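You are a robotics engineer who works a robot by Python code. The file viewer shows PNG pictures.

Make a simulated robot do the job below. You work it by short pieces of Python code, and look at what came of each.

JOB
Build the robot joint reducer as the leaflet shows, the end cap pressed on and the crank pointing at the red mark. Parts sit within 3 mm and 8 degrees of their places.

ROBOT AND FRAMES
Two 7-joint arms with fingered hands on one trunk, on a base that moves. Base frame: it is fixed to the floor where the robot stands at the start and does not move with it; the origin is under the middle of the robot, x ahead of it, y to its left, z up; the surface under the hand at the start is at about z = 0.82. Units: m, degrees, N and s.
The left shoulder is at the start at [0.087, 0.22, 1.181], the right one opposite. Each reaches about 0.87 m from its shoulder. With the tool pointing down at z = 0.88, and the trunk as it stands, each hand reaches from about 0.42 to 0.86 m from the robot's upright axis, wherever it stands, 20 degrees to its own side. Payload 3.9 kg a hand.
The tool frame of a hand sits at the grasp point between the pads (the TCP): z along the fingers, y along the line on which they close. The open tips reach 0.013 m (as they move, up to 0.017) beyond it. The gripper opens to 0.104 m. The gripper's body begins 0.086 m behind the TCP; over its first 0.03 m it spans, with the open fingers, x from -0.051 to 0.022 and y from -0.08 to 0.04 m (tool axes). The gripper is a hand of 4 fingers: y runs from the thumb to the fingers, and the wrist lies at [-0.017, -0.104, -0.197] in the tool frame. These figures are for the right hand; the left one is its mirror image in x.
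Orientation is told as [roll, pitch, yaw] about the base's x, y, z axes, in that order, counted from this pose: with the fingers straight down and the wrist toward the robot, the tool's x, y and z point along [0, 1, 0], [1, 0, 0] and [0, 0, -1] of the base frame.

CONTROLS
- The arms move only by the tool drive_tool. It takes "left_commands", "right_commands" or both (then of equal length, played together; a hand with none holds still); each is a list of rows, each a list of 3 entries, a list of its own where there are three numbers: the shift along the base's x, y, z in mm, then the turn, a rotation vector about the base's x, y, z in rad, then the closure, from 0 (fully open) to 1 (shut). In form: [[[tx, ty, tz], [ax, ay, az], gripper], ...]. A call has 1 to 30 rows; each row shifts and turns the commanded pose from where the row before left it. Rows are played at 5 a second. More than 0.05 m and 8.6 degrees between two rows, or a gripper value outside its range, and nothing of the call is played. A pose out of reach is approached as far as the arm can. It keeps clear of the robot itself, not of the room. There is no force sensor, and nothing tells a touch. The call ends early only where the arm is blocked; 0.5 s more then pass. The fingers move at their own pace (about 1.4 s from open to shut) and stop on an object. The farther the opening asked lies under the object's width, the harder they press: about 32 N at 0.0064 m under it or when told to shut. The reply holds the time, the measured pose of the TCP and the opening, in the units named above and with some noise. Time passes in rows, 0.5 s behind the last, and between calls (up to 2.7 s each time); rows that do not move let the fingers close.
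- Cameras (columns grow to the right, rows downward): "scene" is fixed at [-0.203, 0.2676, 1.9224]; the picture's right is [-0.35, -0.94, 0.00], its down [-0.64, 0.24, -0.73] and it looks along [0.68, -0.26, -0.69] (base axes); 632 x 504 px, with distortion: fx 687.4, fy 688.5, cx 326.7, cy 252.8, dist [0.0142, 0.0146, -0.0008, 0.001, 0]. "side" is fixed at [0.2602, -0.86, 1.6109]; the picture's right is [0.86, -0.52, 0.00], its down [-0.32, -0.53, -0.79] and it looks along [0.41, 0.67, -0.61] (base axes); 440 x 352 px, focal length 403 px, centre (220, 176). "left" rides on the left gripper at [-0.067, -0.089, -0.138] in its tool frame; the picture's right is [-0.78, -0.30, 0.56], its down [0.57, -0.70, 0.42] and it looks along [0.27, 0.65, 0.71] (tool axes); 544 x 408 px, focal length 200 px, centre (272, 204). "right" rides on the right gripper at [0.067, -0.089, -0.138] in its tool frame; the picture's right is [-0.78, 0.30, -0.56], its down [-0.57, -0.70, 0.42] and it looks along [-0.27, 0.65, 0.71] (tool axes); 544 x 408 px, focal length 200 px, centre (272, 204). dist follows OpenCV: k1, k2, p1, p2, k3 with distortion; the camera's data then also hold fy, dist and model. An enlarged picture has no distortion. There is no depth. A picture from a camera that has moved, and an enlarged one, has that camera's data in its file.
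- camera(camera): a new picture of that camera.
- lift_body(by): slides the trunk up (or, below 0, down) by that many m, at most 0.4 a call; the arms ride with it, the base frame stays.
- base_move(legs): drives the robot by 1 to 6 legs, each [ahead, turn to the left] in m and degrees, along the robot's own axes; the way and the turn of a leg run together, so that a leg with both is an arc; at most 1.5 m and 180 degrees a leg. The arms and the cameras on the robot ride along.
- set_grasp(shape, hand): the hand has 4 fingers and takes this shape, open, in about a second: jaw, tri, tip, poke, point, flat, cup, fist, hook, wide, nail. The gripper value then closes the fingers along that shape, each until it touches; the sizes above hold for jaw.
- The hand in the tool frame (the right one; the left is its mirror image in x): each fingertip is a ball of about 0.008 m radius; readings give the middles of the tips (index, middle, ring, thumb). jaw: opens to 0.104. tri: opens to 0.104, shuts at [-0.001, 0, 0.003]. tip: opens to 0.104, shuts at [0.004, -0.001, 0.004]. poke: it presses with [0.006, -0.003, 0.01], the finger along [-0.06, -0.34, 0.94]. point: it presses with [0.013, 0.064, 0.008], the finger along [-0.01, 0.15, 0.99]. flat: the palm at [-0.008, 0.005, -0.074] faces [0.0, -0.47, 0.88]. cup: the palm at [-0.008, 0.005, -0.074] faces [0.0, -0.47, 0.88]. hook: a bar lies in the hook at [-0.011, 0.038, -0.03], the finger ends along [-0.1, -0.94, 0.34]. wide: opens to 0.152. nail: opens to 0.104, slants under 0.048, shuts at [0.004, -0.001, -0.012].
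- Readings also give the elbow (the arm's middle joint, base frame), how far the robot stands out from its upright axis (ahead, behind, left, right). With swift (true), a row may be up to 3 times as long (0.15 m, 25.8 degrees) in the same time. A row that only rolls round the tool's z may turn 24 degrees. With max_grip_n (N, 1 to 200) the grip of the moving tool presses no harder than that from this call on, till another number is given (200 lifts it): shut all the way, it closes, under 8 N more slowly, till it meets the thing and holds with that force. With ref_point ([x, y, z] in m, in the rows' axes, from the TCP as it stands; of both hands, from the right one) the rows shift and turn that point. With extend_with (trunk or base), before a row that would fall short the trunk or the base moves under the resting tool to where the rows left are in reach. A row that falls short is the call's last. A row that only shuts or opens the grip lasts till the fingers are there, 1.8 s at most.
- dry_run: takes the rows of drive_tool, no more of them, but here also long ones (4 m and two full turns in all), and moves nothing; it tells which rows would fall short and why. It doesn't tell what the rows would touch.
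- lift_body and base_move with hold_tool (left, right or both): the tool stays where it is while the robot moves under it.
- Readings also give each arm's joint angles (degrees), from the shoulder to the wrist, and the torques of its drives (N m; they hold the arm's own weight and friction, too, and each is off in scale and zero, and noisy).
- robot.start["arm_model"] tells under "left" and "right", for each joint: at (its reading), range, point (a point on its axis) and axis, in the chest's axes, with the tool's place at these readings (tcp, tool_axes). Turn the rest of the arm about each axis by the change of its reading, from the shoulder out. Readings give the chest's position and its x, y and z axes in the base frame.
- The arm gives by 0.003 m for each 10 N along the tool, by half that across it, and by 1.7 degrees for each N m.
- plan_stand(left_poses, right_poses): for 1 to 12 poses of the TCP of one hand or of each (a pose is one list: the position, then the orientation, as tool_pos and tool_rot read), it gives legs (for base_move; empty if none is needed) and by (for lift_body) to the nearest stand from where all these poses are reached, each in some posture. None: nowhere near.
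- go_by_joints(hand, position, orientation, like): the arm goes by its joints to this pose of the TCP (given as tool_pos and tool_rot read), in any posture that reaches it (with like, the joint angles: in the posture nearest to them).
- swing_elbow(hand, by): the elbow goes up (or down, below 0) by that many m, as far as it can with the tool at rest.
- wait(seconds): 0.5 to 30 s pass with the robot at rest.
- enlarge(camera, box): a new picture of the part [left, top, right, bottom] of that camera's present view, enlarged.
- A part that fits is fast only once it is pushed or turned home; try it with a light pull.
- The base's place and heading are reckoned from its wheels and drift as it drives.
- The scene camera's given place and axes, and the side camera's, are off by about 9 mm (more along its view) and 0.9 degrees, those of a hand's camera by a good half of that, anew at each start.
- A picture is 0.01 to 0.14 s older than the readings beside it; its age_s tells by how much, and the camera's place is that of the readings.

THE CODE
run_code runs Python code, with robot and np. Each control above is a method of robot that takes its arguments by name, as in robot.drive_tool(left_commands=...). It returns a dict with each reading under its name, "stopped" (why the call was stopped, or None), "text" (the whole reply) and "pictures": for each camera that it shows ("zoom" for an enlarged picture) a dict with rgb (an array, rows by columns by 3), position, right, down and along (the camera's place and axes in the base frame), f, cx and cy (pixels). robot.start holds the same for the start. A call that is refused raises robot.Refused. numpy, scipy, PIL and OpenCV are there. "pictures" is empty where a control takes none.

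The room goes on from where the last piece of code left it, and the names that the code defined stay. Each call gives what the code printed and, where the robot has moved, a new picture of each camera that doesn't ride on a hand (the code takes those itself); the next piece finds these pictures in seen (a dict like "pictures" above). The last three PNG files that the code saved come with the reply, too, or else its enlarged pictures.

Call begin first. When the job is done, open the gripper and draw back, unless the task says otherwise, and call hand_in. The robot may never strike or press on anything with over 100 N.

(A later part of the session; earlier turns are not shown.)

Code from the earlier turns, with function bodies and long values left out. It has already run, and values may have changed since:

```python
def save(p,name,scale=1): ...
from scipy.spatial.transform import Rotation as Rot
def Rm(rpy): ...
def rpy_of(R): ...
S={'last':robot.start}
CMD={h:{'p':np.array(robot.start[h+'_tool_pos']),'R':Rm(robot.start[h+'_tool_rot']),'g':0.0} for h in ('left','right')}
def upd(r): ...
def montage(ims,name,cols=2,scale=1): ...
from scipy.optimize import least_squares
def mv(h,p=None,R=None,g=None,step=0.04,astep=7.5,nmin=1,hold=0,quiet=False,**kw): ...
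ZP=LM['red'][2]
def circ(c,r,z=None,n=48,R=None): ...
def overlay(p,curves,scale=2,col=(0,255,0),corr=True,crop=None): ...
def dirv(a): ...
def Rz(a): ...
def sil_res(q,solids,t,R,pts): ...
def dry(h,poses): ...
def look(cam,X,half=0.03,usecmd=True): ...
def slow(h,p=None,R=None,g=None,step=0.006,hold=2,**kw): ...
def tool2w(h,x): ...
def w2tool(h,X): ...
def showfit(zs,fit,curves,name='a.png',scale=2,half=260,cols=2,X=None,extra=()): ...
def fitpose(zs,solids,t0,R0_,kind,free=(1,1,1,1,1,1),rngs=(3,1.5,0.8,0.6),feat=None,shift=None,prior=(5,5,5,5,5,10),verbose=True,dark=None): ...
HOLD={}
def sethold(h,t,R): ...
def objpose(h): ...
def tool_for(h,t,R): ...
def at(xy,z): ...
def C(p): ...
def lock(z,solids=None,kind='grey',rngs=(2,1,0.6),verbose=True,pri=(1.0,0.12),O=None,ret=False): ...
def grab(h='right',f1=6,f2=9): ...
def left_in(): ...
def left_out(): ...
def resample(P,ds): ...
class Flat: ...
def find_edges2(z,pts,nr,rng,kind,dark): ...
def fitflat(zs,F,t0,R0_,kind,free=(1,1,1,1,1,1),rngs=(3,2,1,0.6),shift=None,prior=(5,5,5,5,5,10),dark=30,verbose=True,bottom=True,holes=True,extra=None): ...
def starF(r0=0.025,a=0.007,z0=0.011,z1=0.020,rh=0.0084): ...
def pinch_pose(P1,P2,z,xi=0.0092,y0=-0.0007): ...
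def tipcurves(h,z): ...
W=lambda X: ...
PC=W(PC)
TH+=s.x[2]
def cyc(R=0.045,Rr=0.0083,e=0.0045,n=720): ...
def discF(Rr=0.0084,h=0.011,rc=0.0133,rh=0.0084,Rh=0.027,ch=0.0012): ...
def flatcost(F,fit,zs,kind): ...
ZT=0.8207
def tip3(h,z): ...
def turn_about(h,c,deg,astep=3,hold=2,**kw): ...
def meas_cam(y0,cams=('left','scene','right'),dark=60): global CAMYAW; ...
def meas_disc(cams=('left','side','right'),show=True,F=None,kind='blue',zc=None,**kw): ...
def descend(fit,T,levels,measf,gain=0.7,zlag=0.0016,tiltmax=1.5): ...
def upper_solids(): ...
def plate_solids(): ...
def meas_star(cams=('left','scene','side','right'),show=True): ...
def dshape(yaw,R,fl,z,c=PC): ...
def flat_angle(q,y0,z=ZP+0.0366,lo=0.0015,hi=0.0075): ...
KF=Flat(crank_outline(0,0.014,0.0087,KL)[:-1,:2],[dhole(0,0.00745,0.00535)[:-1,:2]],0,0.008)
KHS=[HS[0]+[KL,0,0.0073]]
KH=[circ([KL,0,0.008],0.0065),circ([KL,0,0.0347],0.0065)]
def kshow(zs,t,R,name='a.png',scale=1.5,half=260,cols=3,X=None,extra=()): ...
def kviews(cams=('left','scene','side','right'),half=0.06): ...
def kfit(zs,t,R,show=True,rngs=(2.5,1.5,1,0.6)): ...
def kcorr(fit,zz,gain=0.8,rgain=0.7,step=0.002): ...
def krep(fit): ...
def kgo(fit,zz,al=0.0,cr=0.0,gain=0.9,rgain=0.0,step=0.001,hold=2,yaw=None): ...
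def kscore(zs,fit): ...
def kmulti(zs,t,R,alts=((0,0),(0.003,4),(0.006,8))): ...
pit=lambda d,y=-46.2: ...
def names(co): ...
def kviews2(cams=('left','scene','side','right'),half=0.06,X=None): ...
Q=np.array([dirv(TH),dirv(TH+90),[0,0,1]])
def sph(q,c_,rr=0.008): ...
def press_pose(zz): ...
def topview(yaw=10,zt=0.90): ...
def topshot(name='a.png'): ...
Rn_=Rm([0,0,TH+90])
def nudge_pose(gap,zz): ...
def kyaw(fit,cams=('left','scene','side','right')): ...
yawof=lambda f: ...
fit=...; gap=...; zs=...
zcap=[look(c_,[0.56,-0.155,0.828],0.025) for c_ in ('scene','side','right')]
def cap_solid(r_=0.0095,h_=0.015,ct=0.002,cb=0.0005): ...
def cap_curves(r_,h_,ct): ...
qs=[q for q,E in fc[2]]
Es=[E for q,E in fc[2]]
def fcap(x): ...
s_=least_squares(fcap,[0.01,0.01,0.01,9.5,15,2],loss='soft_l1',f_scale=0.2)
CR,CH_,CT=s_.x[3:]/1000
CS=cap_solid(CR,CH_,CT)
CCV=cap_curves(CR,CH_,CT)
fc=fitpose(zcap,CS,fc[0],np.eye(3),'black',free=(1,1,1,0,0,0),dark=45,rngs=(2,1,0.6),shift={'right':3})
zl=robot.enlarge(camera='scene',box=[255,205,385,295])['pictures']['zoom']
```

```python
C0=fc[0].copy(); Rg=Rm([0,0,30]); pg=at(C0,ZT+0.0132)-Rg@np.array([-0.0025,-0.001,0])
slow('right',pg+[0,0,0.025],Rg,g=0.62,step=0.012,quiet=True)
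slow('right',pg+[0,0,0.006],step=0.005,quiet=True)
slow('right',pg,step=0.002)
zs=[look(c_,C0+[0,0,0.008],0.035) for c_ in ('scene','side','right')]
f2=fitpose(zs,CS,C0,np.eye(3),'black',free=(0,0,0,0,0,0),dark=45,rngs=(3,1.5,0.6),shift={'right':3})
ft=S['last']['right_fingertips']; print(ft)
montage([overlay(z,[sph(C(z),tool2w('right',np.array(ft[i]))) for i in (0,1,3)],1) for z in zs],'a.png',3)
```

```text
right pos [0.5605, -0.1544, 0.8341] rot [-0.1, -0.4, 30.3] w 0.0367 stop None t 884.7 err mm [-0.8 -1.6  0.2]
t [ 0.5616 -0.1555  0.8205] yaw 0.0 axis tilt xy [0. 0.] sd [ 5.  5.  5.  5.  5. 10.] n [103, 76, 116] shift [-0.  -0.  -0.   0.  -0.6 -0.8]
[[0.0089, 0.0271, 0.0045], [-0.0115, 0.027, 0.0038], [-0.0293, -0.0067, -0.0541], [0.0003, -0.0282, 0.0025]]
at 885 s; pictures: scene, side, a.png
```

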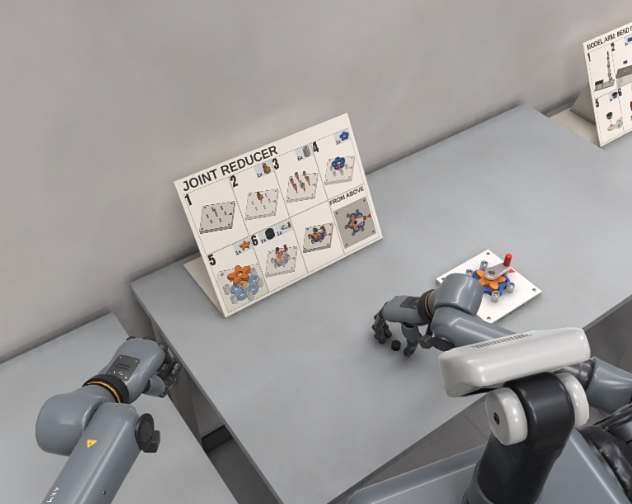

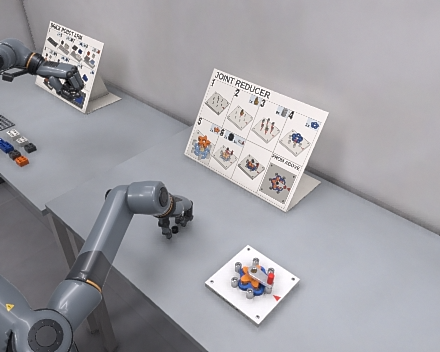

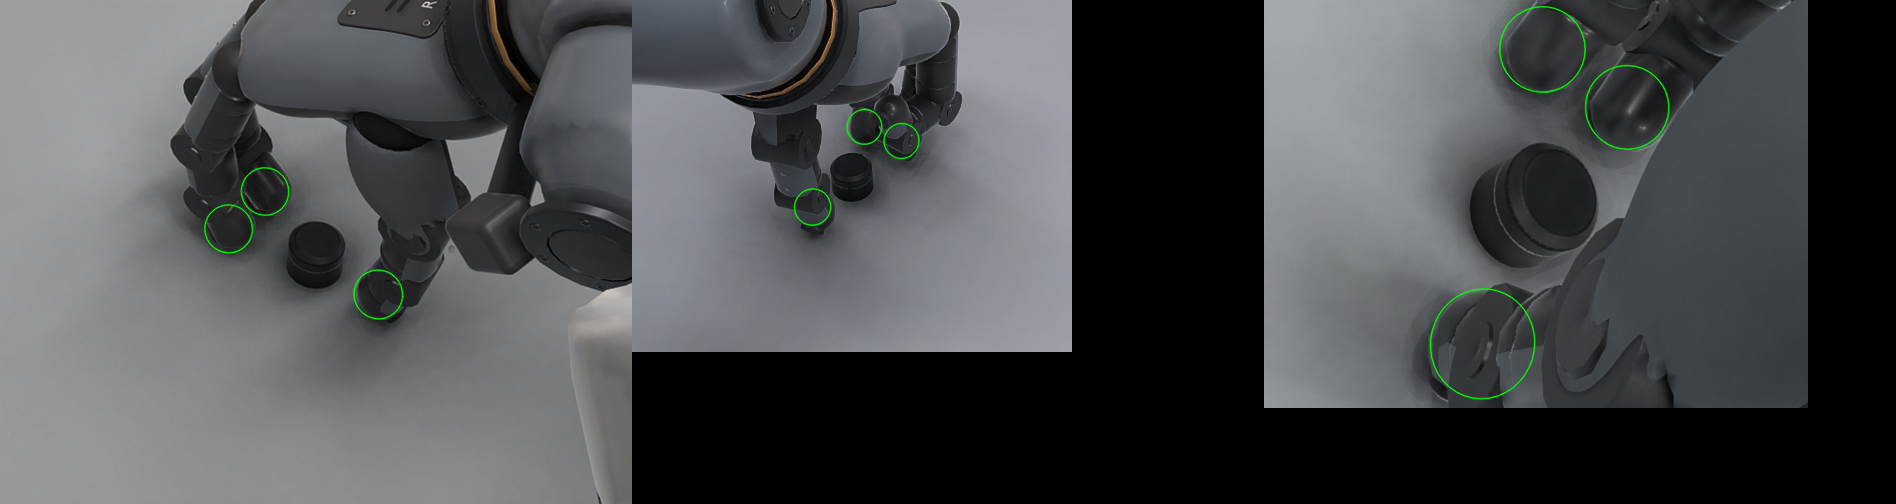

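```python
slow('right',pg+[0,0,-0.0007],step=0.001,quiet=True,hold=1)
grab('right',6,8)
sethold('right',at(C0,ZT),np.eye(3))
slow('right',CMD['right']['p']+[0,0,0.008],step=0.002,quiet=True,hold=0)
slow('right',CMD['right']['p']+[0,0,0.04],step=0.01)
t,R=objpose('right')
zs=[look(c_,t+[0,0,0.008],0.03) for c_ in ('scene','side','right')]
fc=fitpose(zs,CS,t,R,'black',dark=70,rngs=(3,1.5,0.6),shift={'right':1})
print(((fc[0]-t)*1000).round(1),S['last']['right_fingertips'])
zb=[dict(z,rgb=(255*(np.asarray(z['rgb'])/255.)**0.6).astype(np.uint8)) for z in zs]
ims=[overlay(z,[c_@R.T+t for c_ in CCV],2.5,crop=(t+[0,0,0.008],300)) for z in zb]; montage(ims,'a.png',3)
```

```text
grip [[0.0081, 0.0111, 0.005], [-0.0102, 0.0121, 0.0036], [-0.0297, -0.006, -0.0616], [0.0003, -0.0175, 0.0036]] 0.0091
in tool [-0.0025 -0.001   0.0125]
right pos [0.5599, -0.1553, 0.8833] rot [-0.1, -0.4, 30.3] w 0.009 stop None t 891.6 err mm [-1.4 -2.5  2.1]
t [ 0.5598 -0.1576  0.8692] yaw -0.1 axis tilt xy [0.5 1.7] sd [0.31 0.27 0.24 1.81 2.5  7.1 ] n [44, 28, 39] shift [ 0.  -0.  -0.   0.  -0.3 -1.2]
[-1.9 -2.1  0.5] [[0.0081, 0.0111, 0.005], [-0.0104, 0.0111, 0.0035], [-0.0303, -0.0053, -0.0635], [0.0003, -0.0175, 0.0036]]
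at 892 s; pictures: scene, side, a.png
```

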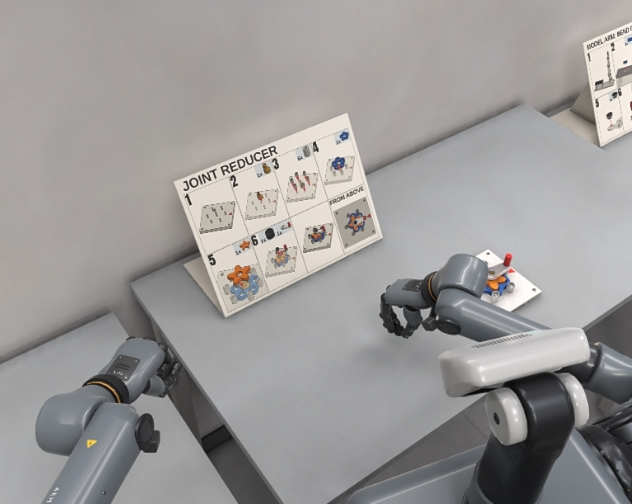

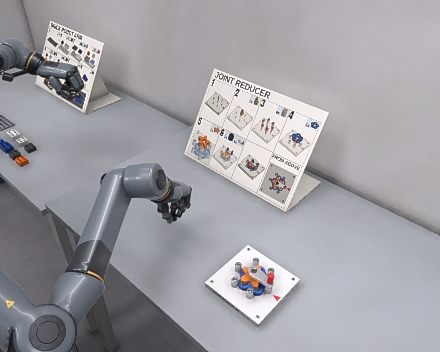

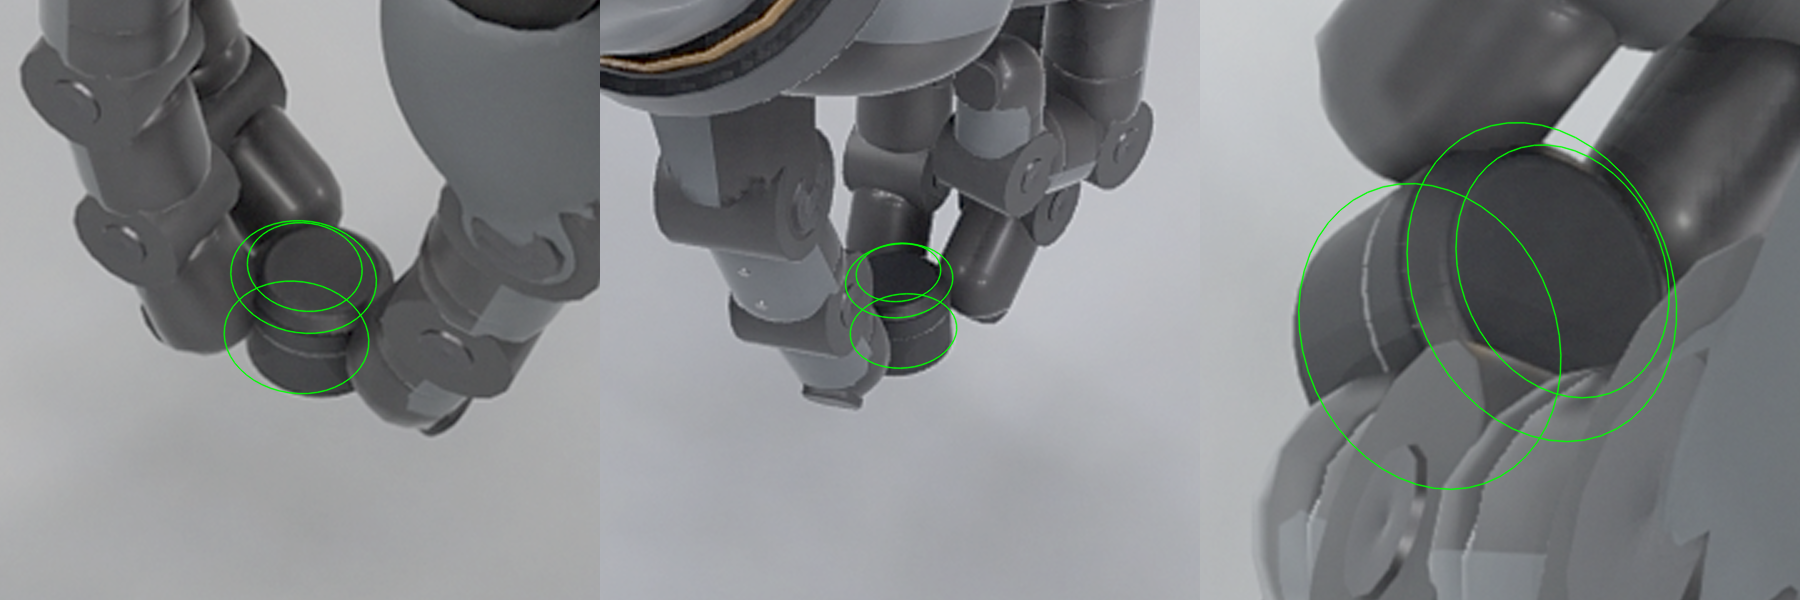

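```python
HOLD['right']=(np.array([-0.0025,-0.0022,0.0135]),HOLD['right'][1])
p,R=tool_for('right',at(PC,ZP+0.085),Rz(2))
mv('right',at(CMD['right']['p'],p[2]),step=0.015,quiet=True)
mv('right',p,R,step=0.02,quiet=True)
left_in()
p,R=tool_for('right',at(PC,ZP+0.055),Rz(2)); slow('right',p,R,step=0.006)
def cviews(cams=('left','scene','side','right')):
    t,R=objpose('right'); zs=[]
    for c in cams:
        z=look(c,(t+[0,0,0.008]+at(PC,0.862))/2,0.055 if c!='right' else 0.065); q=lock(z,upper_solids(),verbose=False,rngs=(3,1.5,0.6) if c=='right' else (2,1,0.6))
        if c in('scene','side'): q=dict(C(z),locked=True,sg=0.12)
        if c=='right': q['sg']=0.4
        zs.append(q)
    return zs
bright=lambda z,gm=0.6: dict(z,rgb=(255*(np.asarray(z['rgb'])/255.)**gm).astype(np.uint8))
zs=cviews(); t,R=objpose('right')
PINC=[circ(at(PC,ZP+0.0465),0.003),circ(at(PC,ZP+0.037),0.003)]
ims=[overlay(bright(z),[c_@R.T+t for c_ in CCV]+[(c_,(255,255,0)) for c_ in PINC],3,crop=(t+[0,0,0.002],350)) for z in zs]; montage(ims,'a.png',2)
print(S['last']['right_fingertips'])
```

```text
right pos [0.6402, -0.4062, 0.9056] rot [-0.3, 0.0, 32.2] w 0.009 stop None t 902.3 err mm [ 0.4 -2.4  0.7]
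[[0.0081, 0.0111, 0.005], [-0.0104, 0.0111, 0.0035], [-0.0303, -0.0053, -0.0635], [0.0003, -0.0175, 0.0036]]
at 902 s; pictures: scene, side, a.png
```

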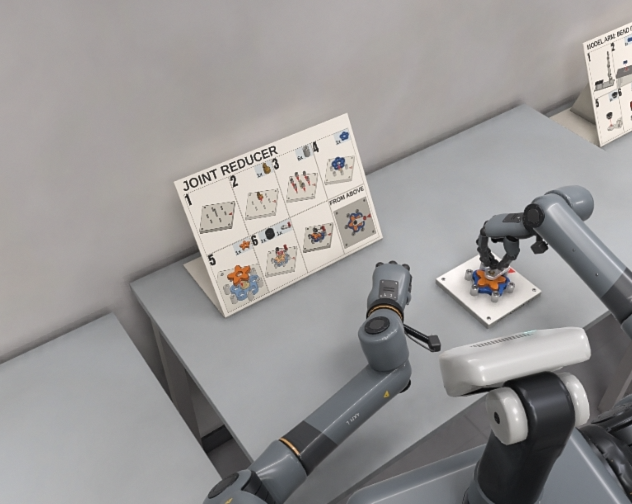

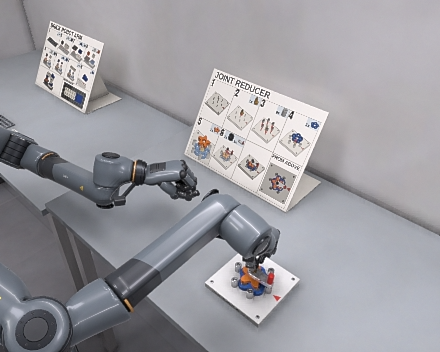

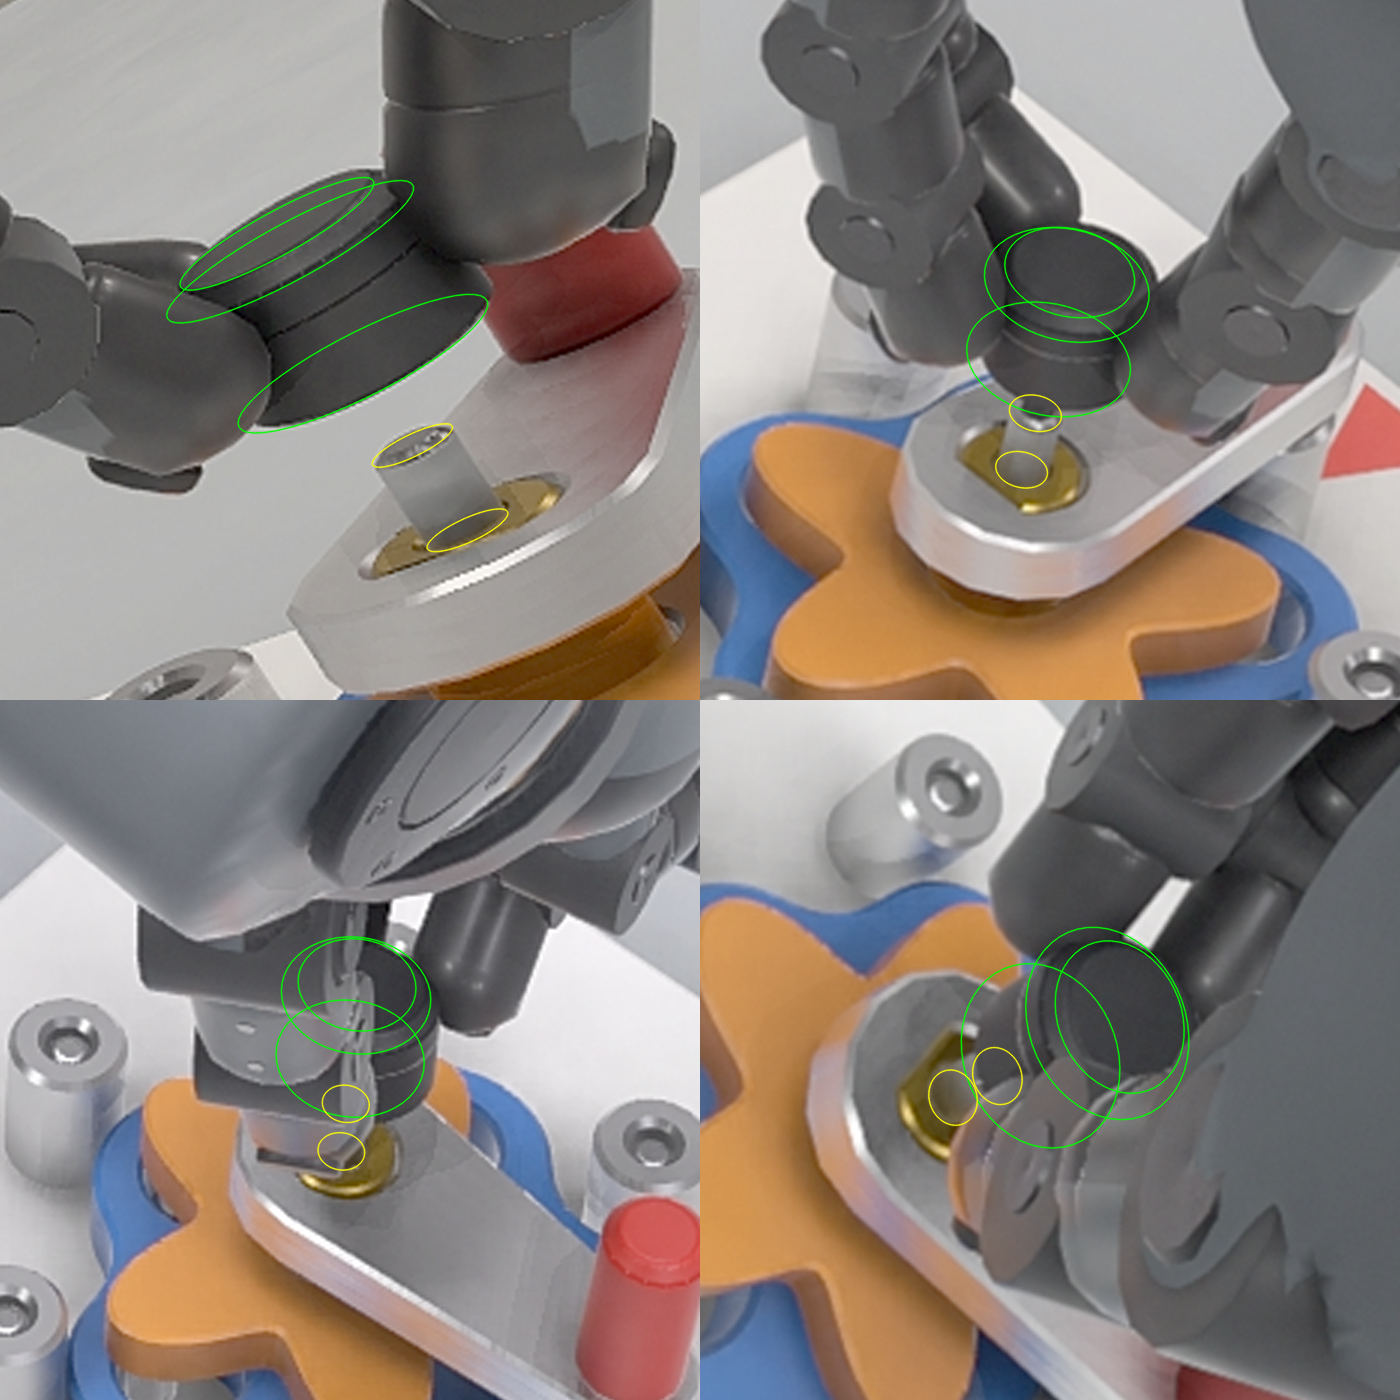

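```python
def cfit(zs,t,R,rngs=(2,1.2,0.7,0.5),free=(1,1,1,1,1,0),prior=(5,5,5,2,2,10),show=True):
    f=fitpose(zs,CS,t,R,'black',free=free,dark=62,rngs=rngs,prior=prior)
    print('  vs pin',((f[0]-at(PC,ZP))*1000).round(2),'w',S['last']['right_gripper_width'])
    if show:
        f2=(f[0],f[1],[(bright(q),E) for q,E in f[2]]); showfit(zs,f2,CCV,scale=3,half=250,cols=2,X=f[0]+[0,0,0.004],extra=[(c_,(255,255,0)) for c_ in PINC])
    return f
fc=cfit(zs,t+[0.0005,-0.0018,0],R)
```

```text
t [ 0.6396 -0.409   0.8914] yaw 2.0 axis tilt xy [0.7 2.2] sd [ 0.2   0.16  0.12  0.93  1.08 10.  ] n [71, 41, 27, 27] shift [-0.   0.   0.   0.  -0.   0.   0.3 -0.2]
  vs pin [ 0.32 -1.87 55.  ] w 0.009
at 902 s; pictures: a.png
```

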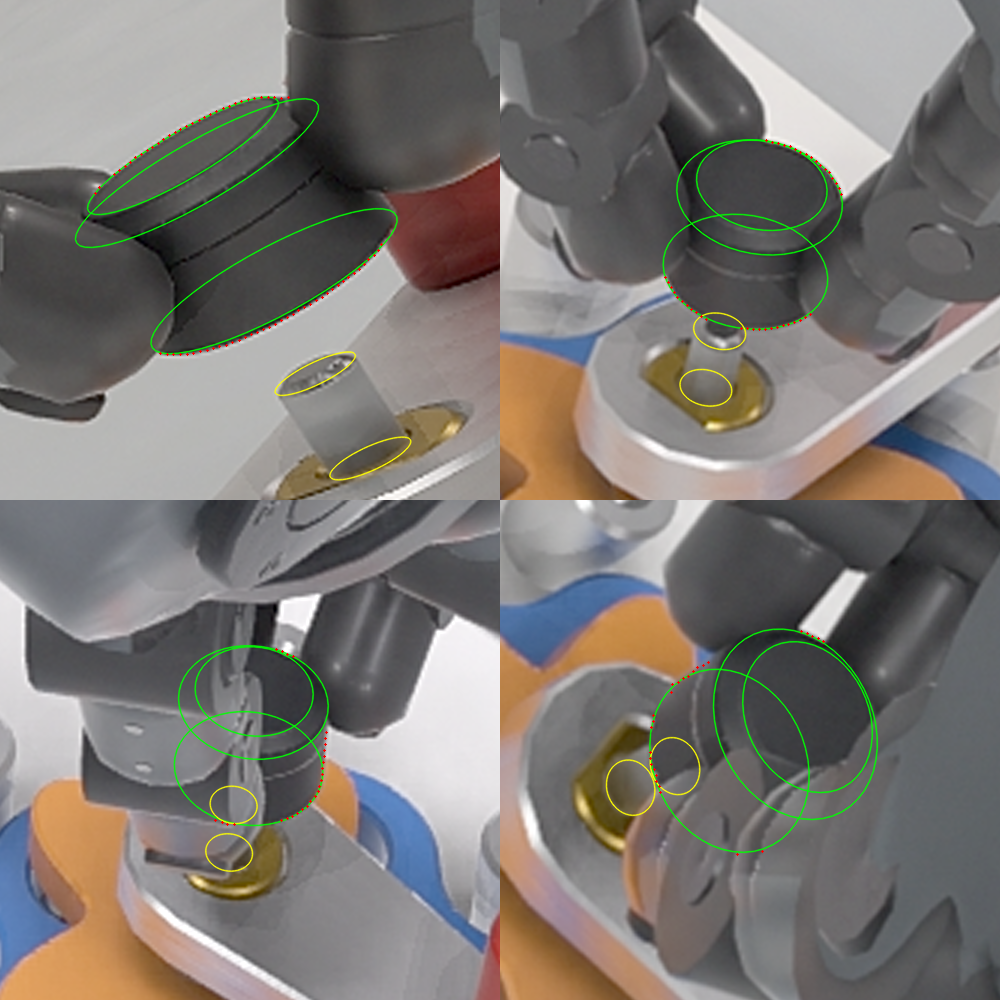

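```python
def cgo(fc,zz,gain=0.9,rgain=0.0,step=0.001,hold=2):
    t,R=objpose('right'); t2=t+gain*(fc[0]-t)
    v=np.cross(R[:,2],fc[1][:,2]); R2=Rot.from_rotvec(rgain*v).as_matrix()@R
    HOLD['right']=(w2tool('right',t2),CMD['right']['R'].T@R2)
    p,R=tool_for('right',at(PC,ZP+zz),Rz(2)); slow('right',p,R,step=step,quiet=True,hold=hold)
    zs=cviews(); t,R=objpose('right'); return zs,cfit(zs,t,R)
zs,fc=cgo(fc,0.0505,gain=1,rgain=0.8,step=0.002)
zs,fc=cgo(fc,0.0483,gain=0.8,rgain=0.5)
for k in range(2):
    if np.hypot(*(fc[0][:2]-PC[:2]))<0.0003: break
    zs,fc=cgo(fc,0.048,gain=0.7)
```

```text
t [ 0.6399 -0.4075  0.8873] yaw 2.0 axis tilt xy [0.8 1.1] sd [ 0.2   0.17  0.12  0.94  1.06 10.  ] n [66, 42, 23, 13] shift [-0.   0.   0.   0.  -0.   0.   0.2 -0.2]
  vs pin [ 0.56 -0.36 50.86] w 0.009
t [ 0.6393 -0.4072  0.8859] yaw 2.0 axis tilt xy [0.5 0.6] sd [ 0.2   0.18  0.13  0.99  1.07 10.  ] n [63, 29, 19, 12] shift [-0.   0.   0.  -0.  -0.  -0.   0.1 -0. ]
  vs pin [-1.000e-02 -4.000e-02  4.945e+01] w 0.009
at 904 s; pictures: scene, side, a.png
```

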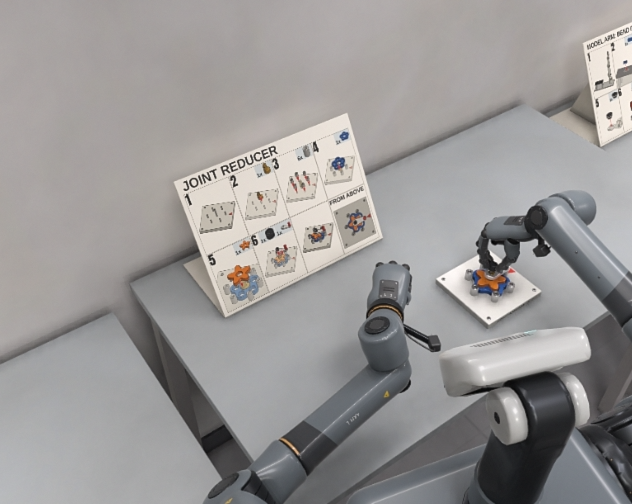

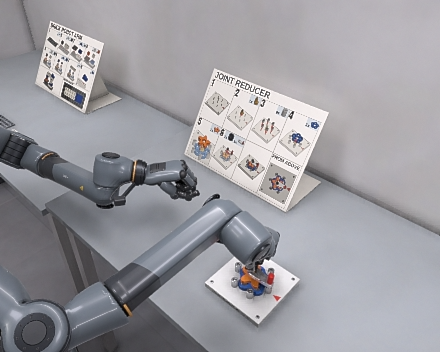

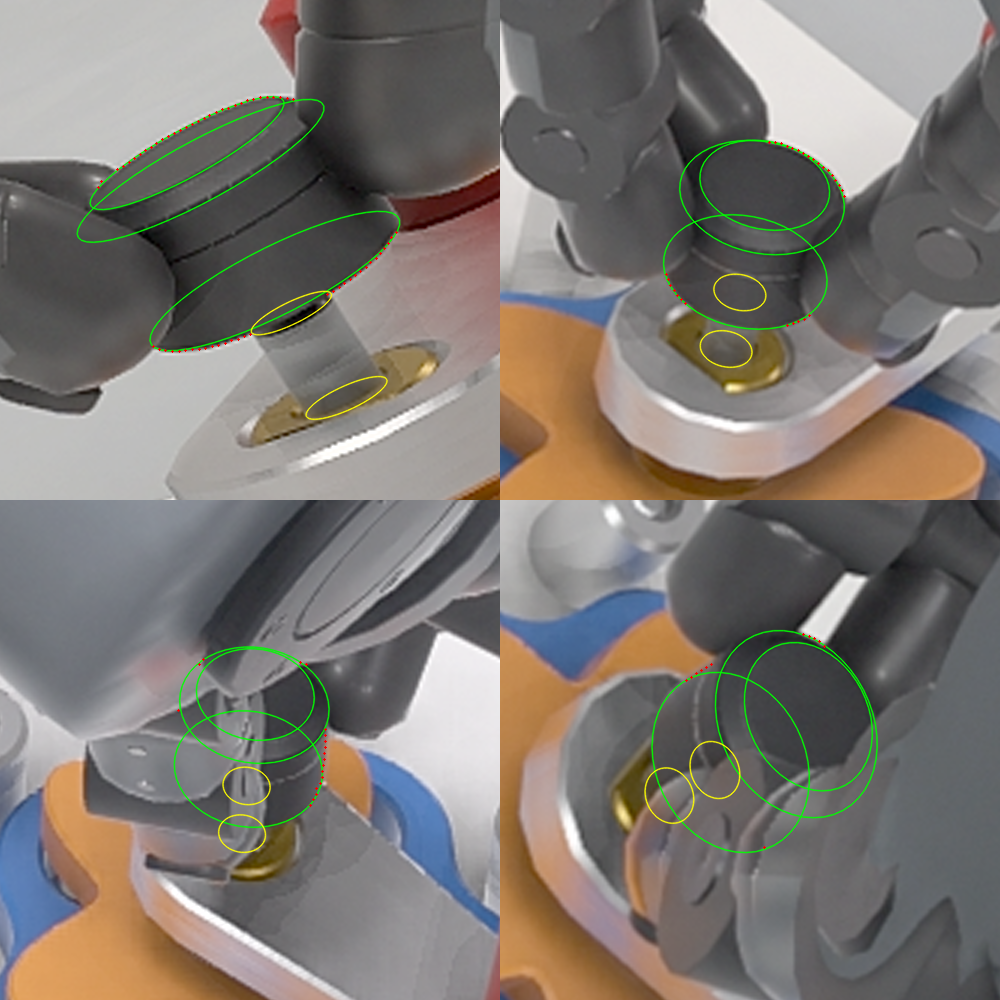

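```python
def cstep(fc,dz,gain=0.5):
    e=at(PC,0)-at(fc[0],0)
    if np.linalg.norm(e)<0.0002: e*=0
    slow('right',CMD['right']['p']+gain*e+[0,0,-dz],step=0.0006,quiet=True,hold=2)
    HOLD['right']=(w2tool('right',fc[0]+gain*e+[0,0,-dz*0.7]),HOLD['right'][1])
    zs=cviews(); f=cfit(zs,objpose('right')[0],fc[1]); print('  cmd z-cap z %.1f'%((CMD['right']['p'][2]-f[0][2])*1000),'meas',round((S['last']['right_tool_pos'][2]-f[0][2])*1000,1)); return zs,f
d0=CMD['right']['p'][2]-fc[0][2]; print(d0)
for k in range(6):
    zs,fc=cstep(fc,0.0015)
    if d0-(CMD['right']['p'][2]-fc[0][2])>0.0009 or np.degrees(np.hypot(*fc[1][:2,2]))>3: print('LAG'); break
```

```text
0.012259517431441158
t [ 0.6399 -0.4065  0.8845] yaw 2.0 axis tilt xy [0.7 0.9] sd [ 0.2   0.18  0.13  0.93  1.07 10.  ] n [70, 28, 19, 13] shift [-0.   0.   0.  -0.  -0.   0.   0.1 -0. ]
  vs pin [ 0.62  0.62 48.11] w 0.009
  cmd z-cap z 12.1 meas 12.8
t [ 0.6388 -0.4073  0.8825] yaw 2.0 axis tilt xy [0.7 0.9] sd [ 0.19  0.19  0.13  0.96  1.02 10.  ] n [68, 22, 16, 9] shift [-0.  0.  0. -0. -0.  0.  0. -0.]
  vs pin [-0.46 -0.2  46.08] w 0.009
  cmd z-cap z 12.6 meas 12.9
t [ 0.6391 -0.4074  0.8813] yaw 2.0 axis tilt xy [0.6 0.6] sd [ 0.19  0.19  0.13  0.96  0.98 10.  ] n [68, 23, 17, 11] shift [-0.   0.   0.   0.  -0.   0.  -0.1 -0.1]
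  vs pin [-0.16 -0.29 44.89] w 0.009
  cmd z-cap z 12.3 meas 13.2
t [ 0.6395 -0.4071  0.8792] yaw 2.0 axis tilt xy [0.7 0.5] sd [ 0.21  0.22  0.14  1.09  1.13 10.  ] n [56, 18, 17, 13] shift [-0.   0.   0.  -0.  -0.   0.  -0.1 -0.1]
  vs pin [1.500e-01 3.000e-02 4.281e+01] w 0.009
  cmd z-cap z 12.9 meas 12.7
t [ 0.6396 -0.4073  0.8777] yaw 2.0 axis tilt xy [0.9 0.3] sd [ 0.23  0.25  0.16  1.24  1.24 10.  ] n [49, 18, 11, 12] shift [-0.   0.   0.  -0.  -0.  -0.   0.  -0.1]
  vs pin [ 0.31 -0.14 41.32] w 0.009
  cmd z-cap z 12.9 meas 12.6
t [ 0.6392 -0.4074  0.877 ] yaw 2.0 axis tilt xy [ 1.1 -0.3] sd [ 0.24  0.27  0.18  1.36  1.24 10.  ] n [47, 20, 9, 11] shift [-0.   0.   0.   0.  -0.   0.   0.  -0.1]
  vs pin [-0.09 -0.28 40.55] w 0.009
  cmd z-cap z 12.2 meas 13.5
at 911 s; pictures: scene, side, a.png
```

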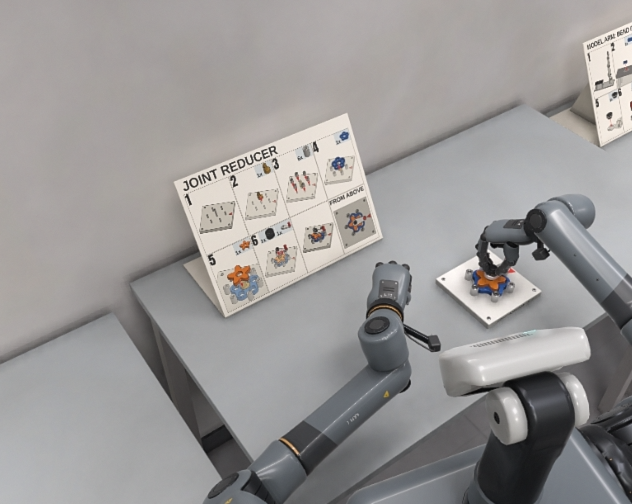

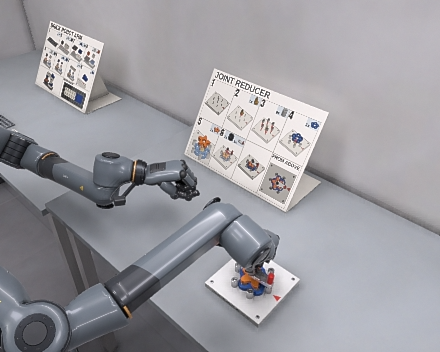

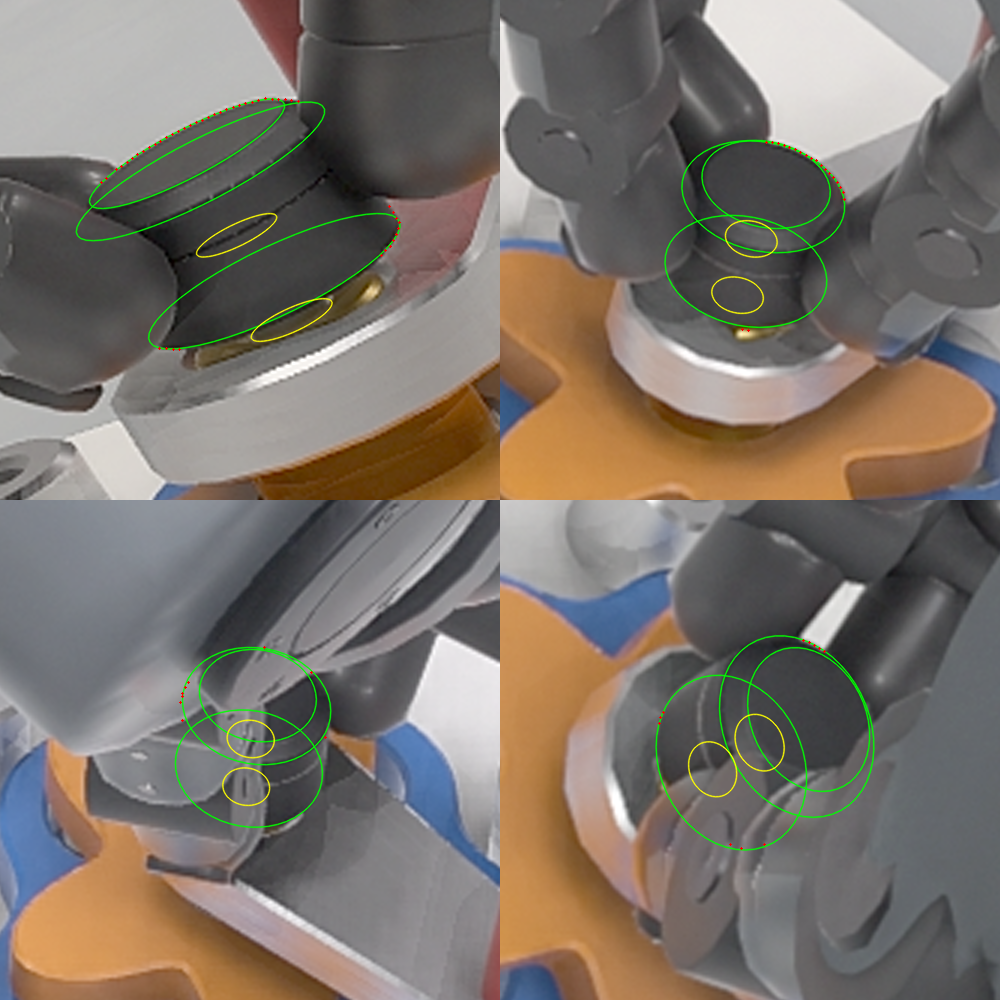

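```python
zs,fc=cstep(fc,0.0013)
mv('right',g=0.78,nmin=3,hold=2,quiet=True); mv('right',g=0.68,nmin=2,hold=1,quiet=True)
slow('right',CMD['right']['p']+[0,0,0.02],step=0.004,quiet=True,hold=0)
slow('right',CMD['right']['p']+[0,0,0.04],step=0.012,quiet=True)
def cmeas(z0,cams=('left','scene','side','right')):
    zs=kviews2(cams,X=at(PC,0.868),half=0.055); return zs,cfit(zs,at(PC,ZP+z0),np.eye(3),rngs=(2.5,1.5,0.7,0.5))
zs,fc=cmeas(0.0395)
fit=fitflat(zs,KF,fit[0],fit[1],'grey',dark=45,rngs=(2,1,0.6),extra=(KHS,'red',12),verbose=False,holes=False); krep(fit)
```

```text
t [ 0.639  -0.4073  0.8758] yaw 2.0 axis tilt xy [ 0.8 -0.2] sd [ 0.22  0.25  0.17  1.28  1.07 10.  ] n [54, 24, 8, 8] shift [-0.  0.  0.  0. -0. -0.  0.  0.]
  vs pin [-0.26 -0.16 39.42] w 0.009
  cmd z-cap z 12.0 meas 13.6
t [ 0.6393 -0.4075  0.8746] yaw 0.0 axis tilt xy [-0.4  0. ] sd [ 0.13  0.12  0.11  0.61  0.71 10.  ] n [92, 79, 82, 99] shift [-0.1  0.   0.1  0.  -0.   0.  -0.1 -0.1]
  vs pin [-0.05 -0.42 38.2 ] w 0.0322
  along/cross/z [-0.31  0.13 28.68] pitch/roll [3.3 0.3] yaw -74.0 w 0.0322
at 918 s; pictures: scene, side, a.png
```

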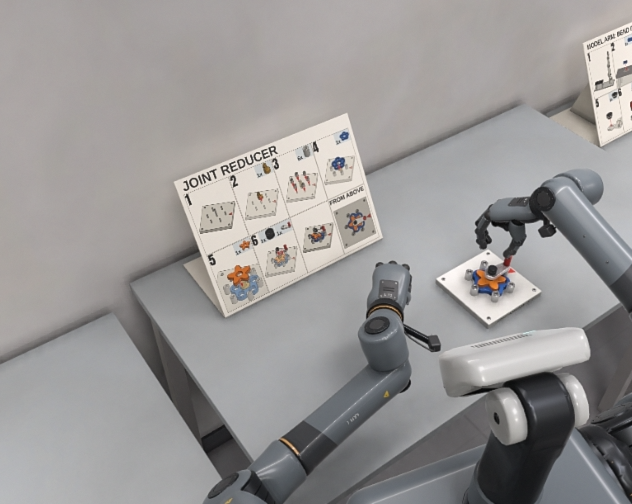

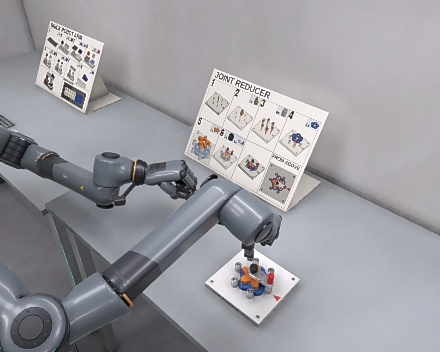

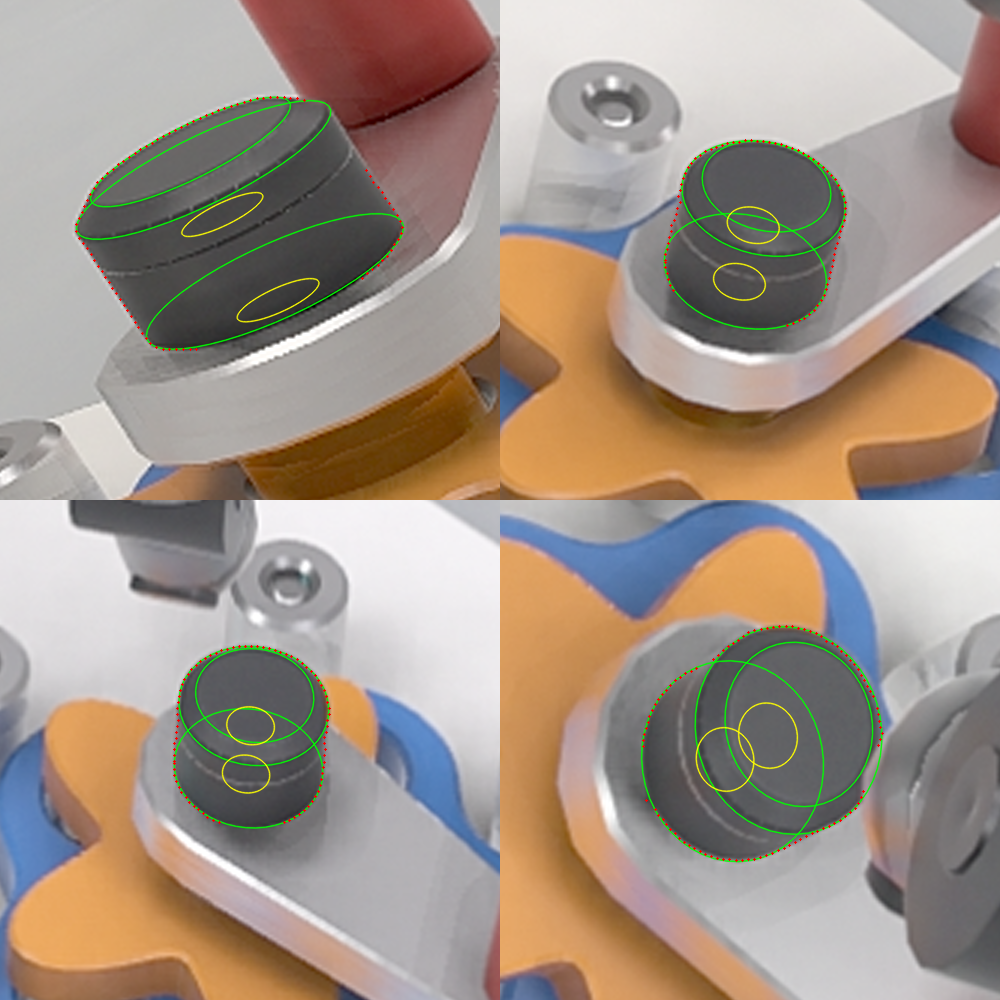

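```python
mv('right',at(CMD['right']['p'],0.96),step=0.015,quiet=True)
r=upd(robot.set_grasp(shape='poke',hand='right')); CMD['right']['g']=0
print(r['right_fingertips'])
fd=np.array([-0.06,-0.34,0.94]); fd/=np.linalg.norm(fd); tipP=np.array([0.006,-0.003,0.01])
Rb=Rm([0,0,25]); v=Rb@fd; axv=np.cross(v,[0,0,-1]); Rpk=Rot.from_rotvec(axv/np.linalg.norm(axv)*np.arccos(-v[2])).as_matrix()@Rb
print(rpy_of(Rpk))
PKoff=np.zeros(3)
def poke_pose(zz): return at(PC,ZP+zz)+PKoff-Rpk@tipP
dry('right',[(poke_pose(0.10),Rpk),(poke_pose(0.04),Rpk)])
mv('right',poke_pose(0.10),Rpk,step=0.015,astep=5,quiet=True)
slow('right',poke_pose(0.062),step=0.008)
ft=np.array(S['last']['right_fingertips']); print(ft, [(tool2w('right',f_)-at(PC,ZP)).round(4) for f_ in ft])
zs=kviews2(X=at(PC,0.885),half=0.05)
AX=[np.array([at(PC,ZP+0.053),at(PC,ZP+0.085)])]
montage([overlay(bright(q),[sph(q,tool2w('right',ft[0]))]+AX,2,crop=(at(PC,0.9),350)) for q in zs],'a.png',2)
```

```text
[[0.0076, 0.0061, 0.005], [-0.0114, -0.0027, -0.0432], [-0.0309, -0.0071, -0.0507], [0.0122, -0.0004, -0.0361]]
[  3.65222278 -19.84793699  24.36080078]
2 every row is in reach
right fingertips at the last pose, as now bent (base frame): [[0.646, -0.406, 0.885], [0.632, -0.435, 0.927], [0.635, -0.455, 0.931], [0.627, -0.411, 0.922]]
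right pos [0.6412, -0.4153, 0.9084] rot [3.5, -19.7, 24.8] w 0.0 stop None t 922.8 err mm [-0.4 -2.  -0.1]
[[ 0.0068  0.0016  0.0025]
 [-0.0116 -0.0033 -0.0455]
 [-0.0304 -0.0068 -0.0542]
 [ 0.0068 -0.0029 -0.0403]] [array([0.0015, 0.001 , 0.0706]), array([-0.0083, -0.0269,  0.1129]), array([-0.0057, -0.0469,  0.1188]), array([-0.0145, -0.0092,  0.1093])]
at 923 s; pictures: scene, side, a.png
```

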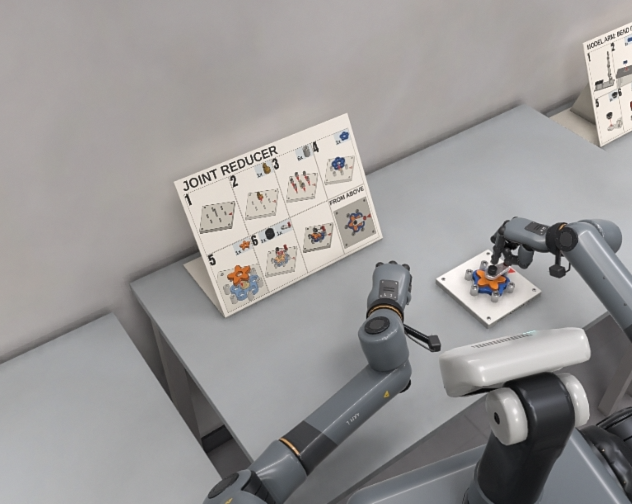

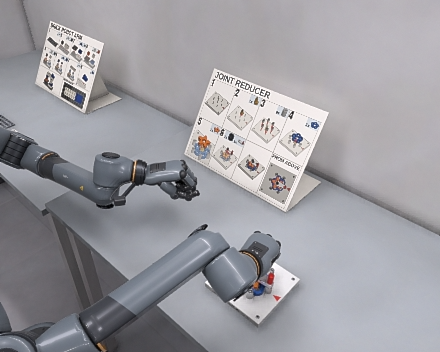

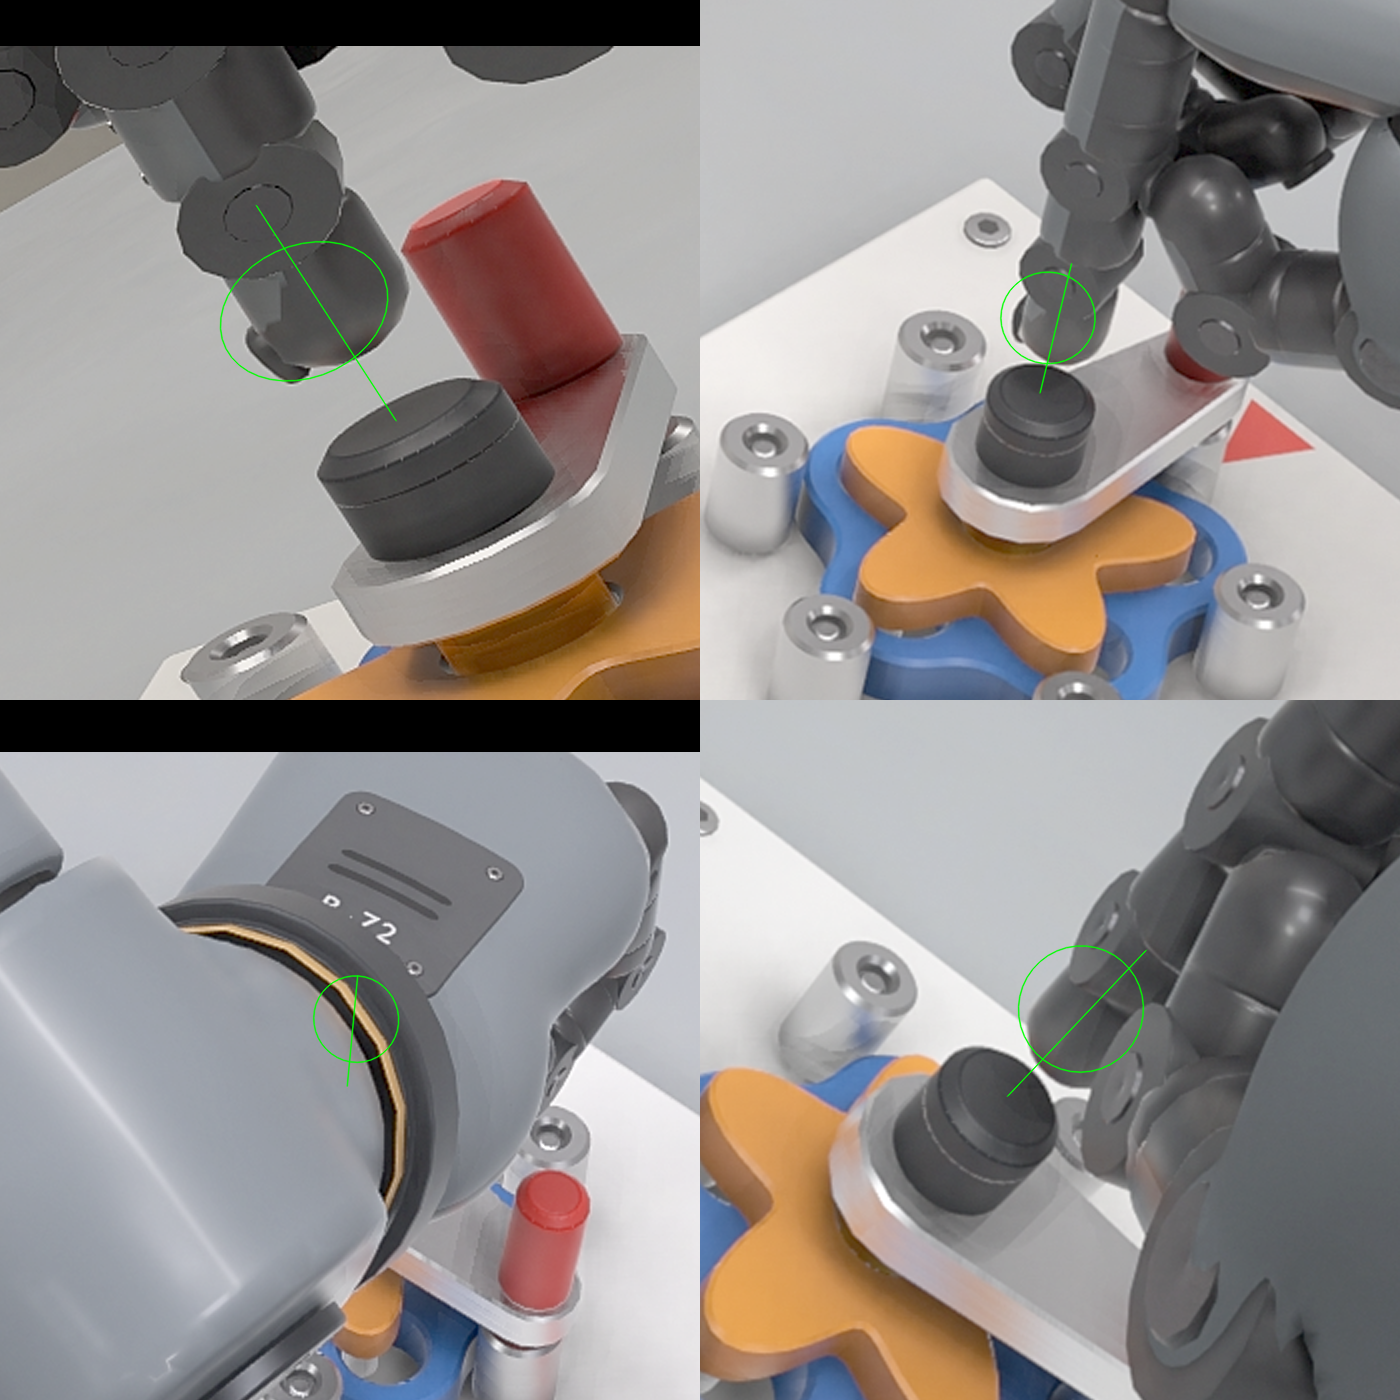

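```python
PKoff=-0.002*dirv(25)+np.array([0,0.0007,0])
def pk(zz,cams=('left','scene','right')):
    r=slow('right',poke_pose(zz),step=0.001,hold=3,quiet=True)
    print('cmd %.1f'%(zz*1000),'lag mm',((np.array(r['right_tool_pos'])-CMD['right']['p'])*1000).round(1),'tip',r['right_fingertips'][0],'tq',r['right_joint torques'][:4])
    zs=kviews2(cams,X=at(PC,0.872),half=0.055); f=fitpose(zs,CS,fc[0],np.eye(3),'black',free=(1,1,1,1,1,0),dark=62,rngs=(2,1.2,0.7,0.5),prior=(5,5,5,2,2,10),verbose=False)
    print('    cap',((f[0]-at(PC,ZP))*1000).round(2),np.degrees(f[1][:2,2]).round(1)); return zs,f
for zz in (0.056,0.053,0.0505,0.048,0.0455):
    zs,fc=pk(zz)
showfit(zs,(fc[0],fc[1],[(bright(q),E) for q,E in fc[2]]),CCV,scale=3,half=300,cols=3,X=fc[0]+[0,0,0.008])
```

```text
cmd 56.0 lag mm [ 0.8 -1.1  0.8] tip [0.0068, 0.0016, 0.0025] tq [10.92, 12.52, 7.41, 4.33]
    cap [-0.08 -0.34 38.22] [-0.1 -0.1]
cmd 53.0 lag mm [-0.1 -2.9  0.4] tip [0.0068, 0.0016, 0.0025] tq [10.81, 12.56, 7.33, 4.37]
    cap [-0.07 -0.33 38.29] [-0.3 -0.1]
cmd 50.5 lag mm [-0.2 -1.9  1.1] tip [0.0079, 0.0003, 0.0033] tq [9.22, 11.99, 6.32, 3.59]
    cap [ 0.26 -0.72 36.82] [-0.9  0.8]
cmd 48.0 lag mm [ 0.1 -3.3  3.8] tip [0.0079, 0.0003, 0.0033] tq [8.56, 11.53, 5.49, 3.03]
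    cap [ 0.4  -0.75 37.02] [-0.6  0.5]
cmd 45.5 lag mm [-0.2 -3.4  5.8] tip [0.0079, 0.0003, 0.0033] tq [7.64, 10.7, 4.52, 2.84]
    cap [ 0.45 -0.41 36.7 ] [-0.3  0.5]
at 931 s; pictures: scene, side, a.png
```

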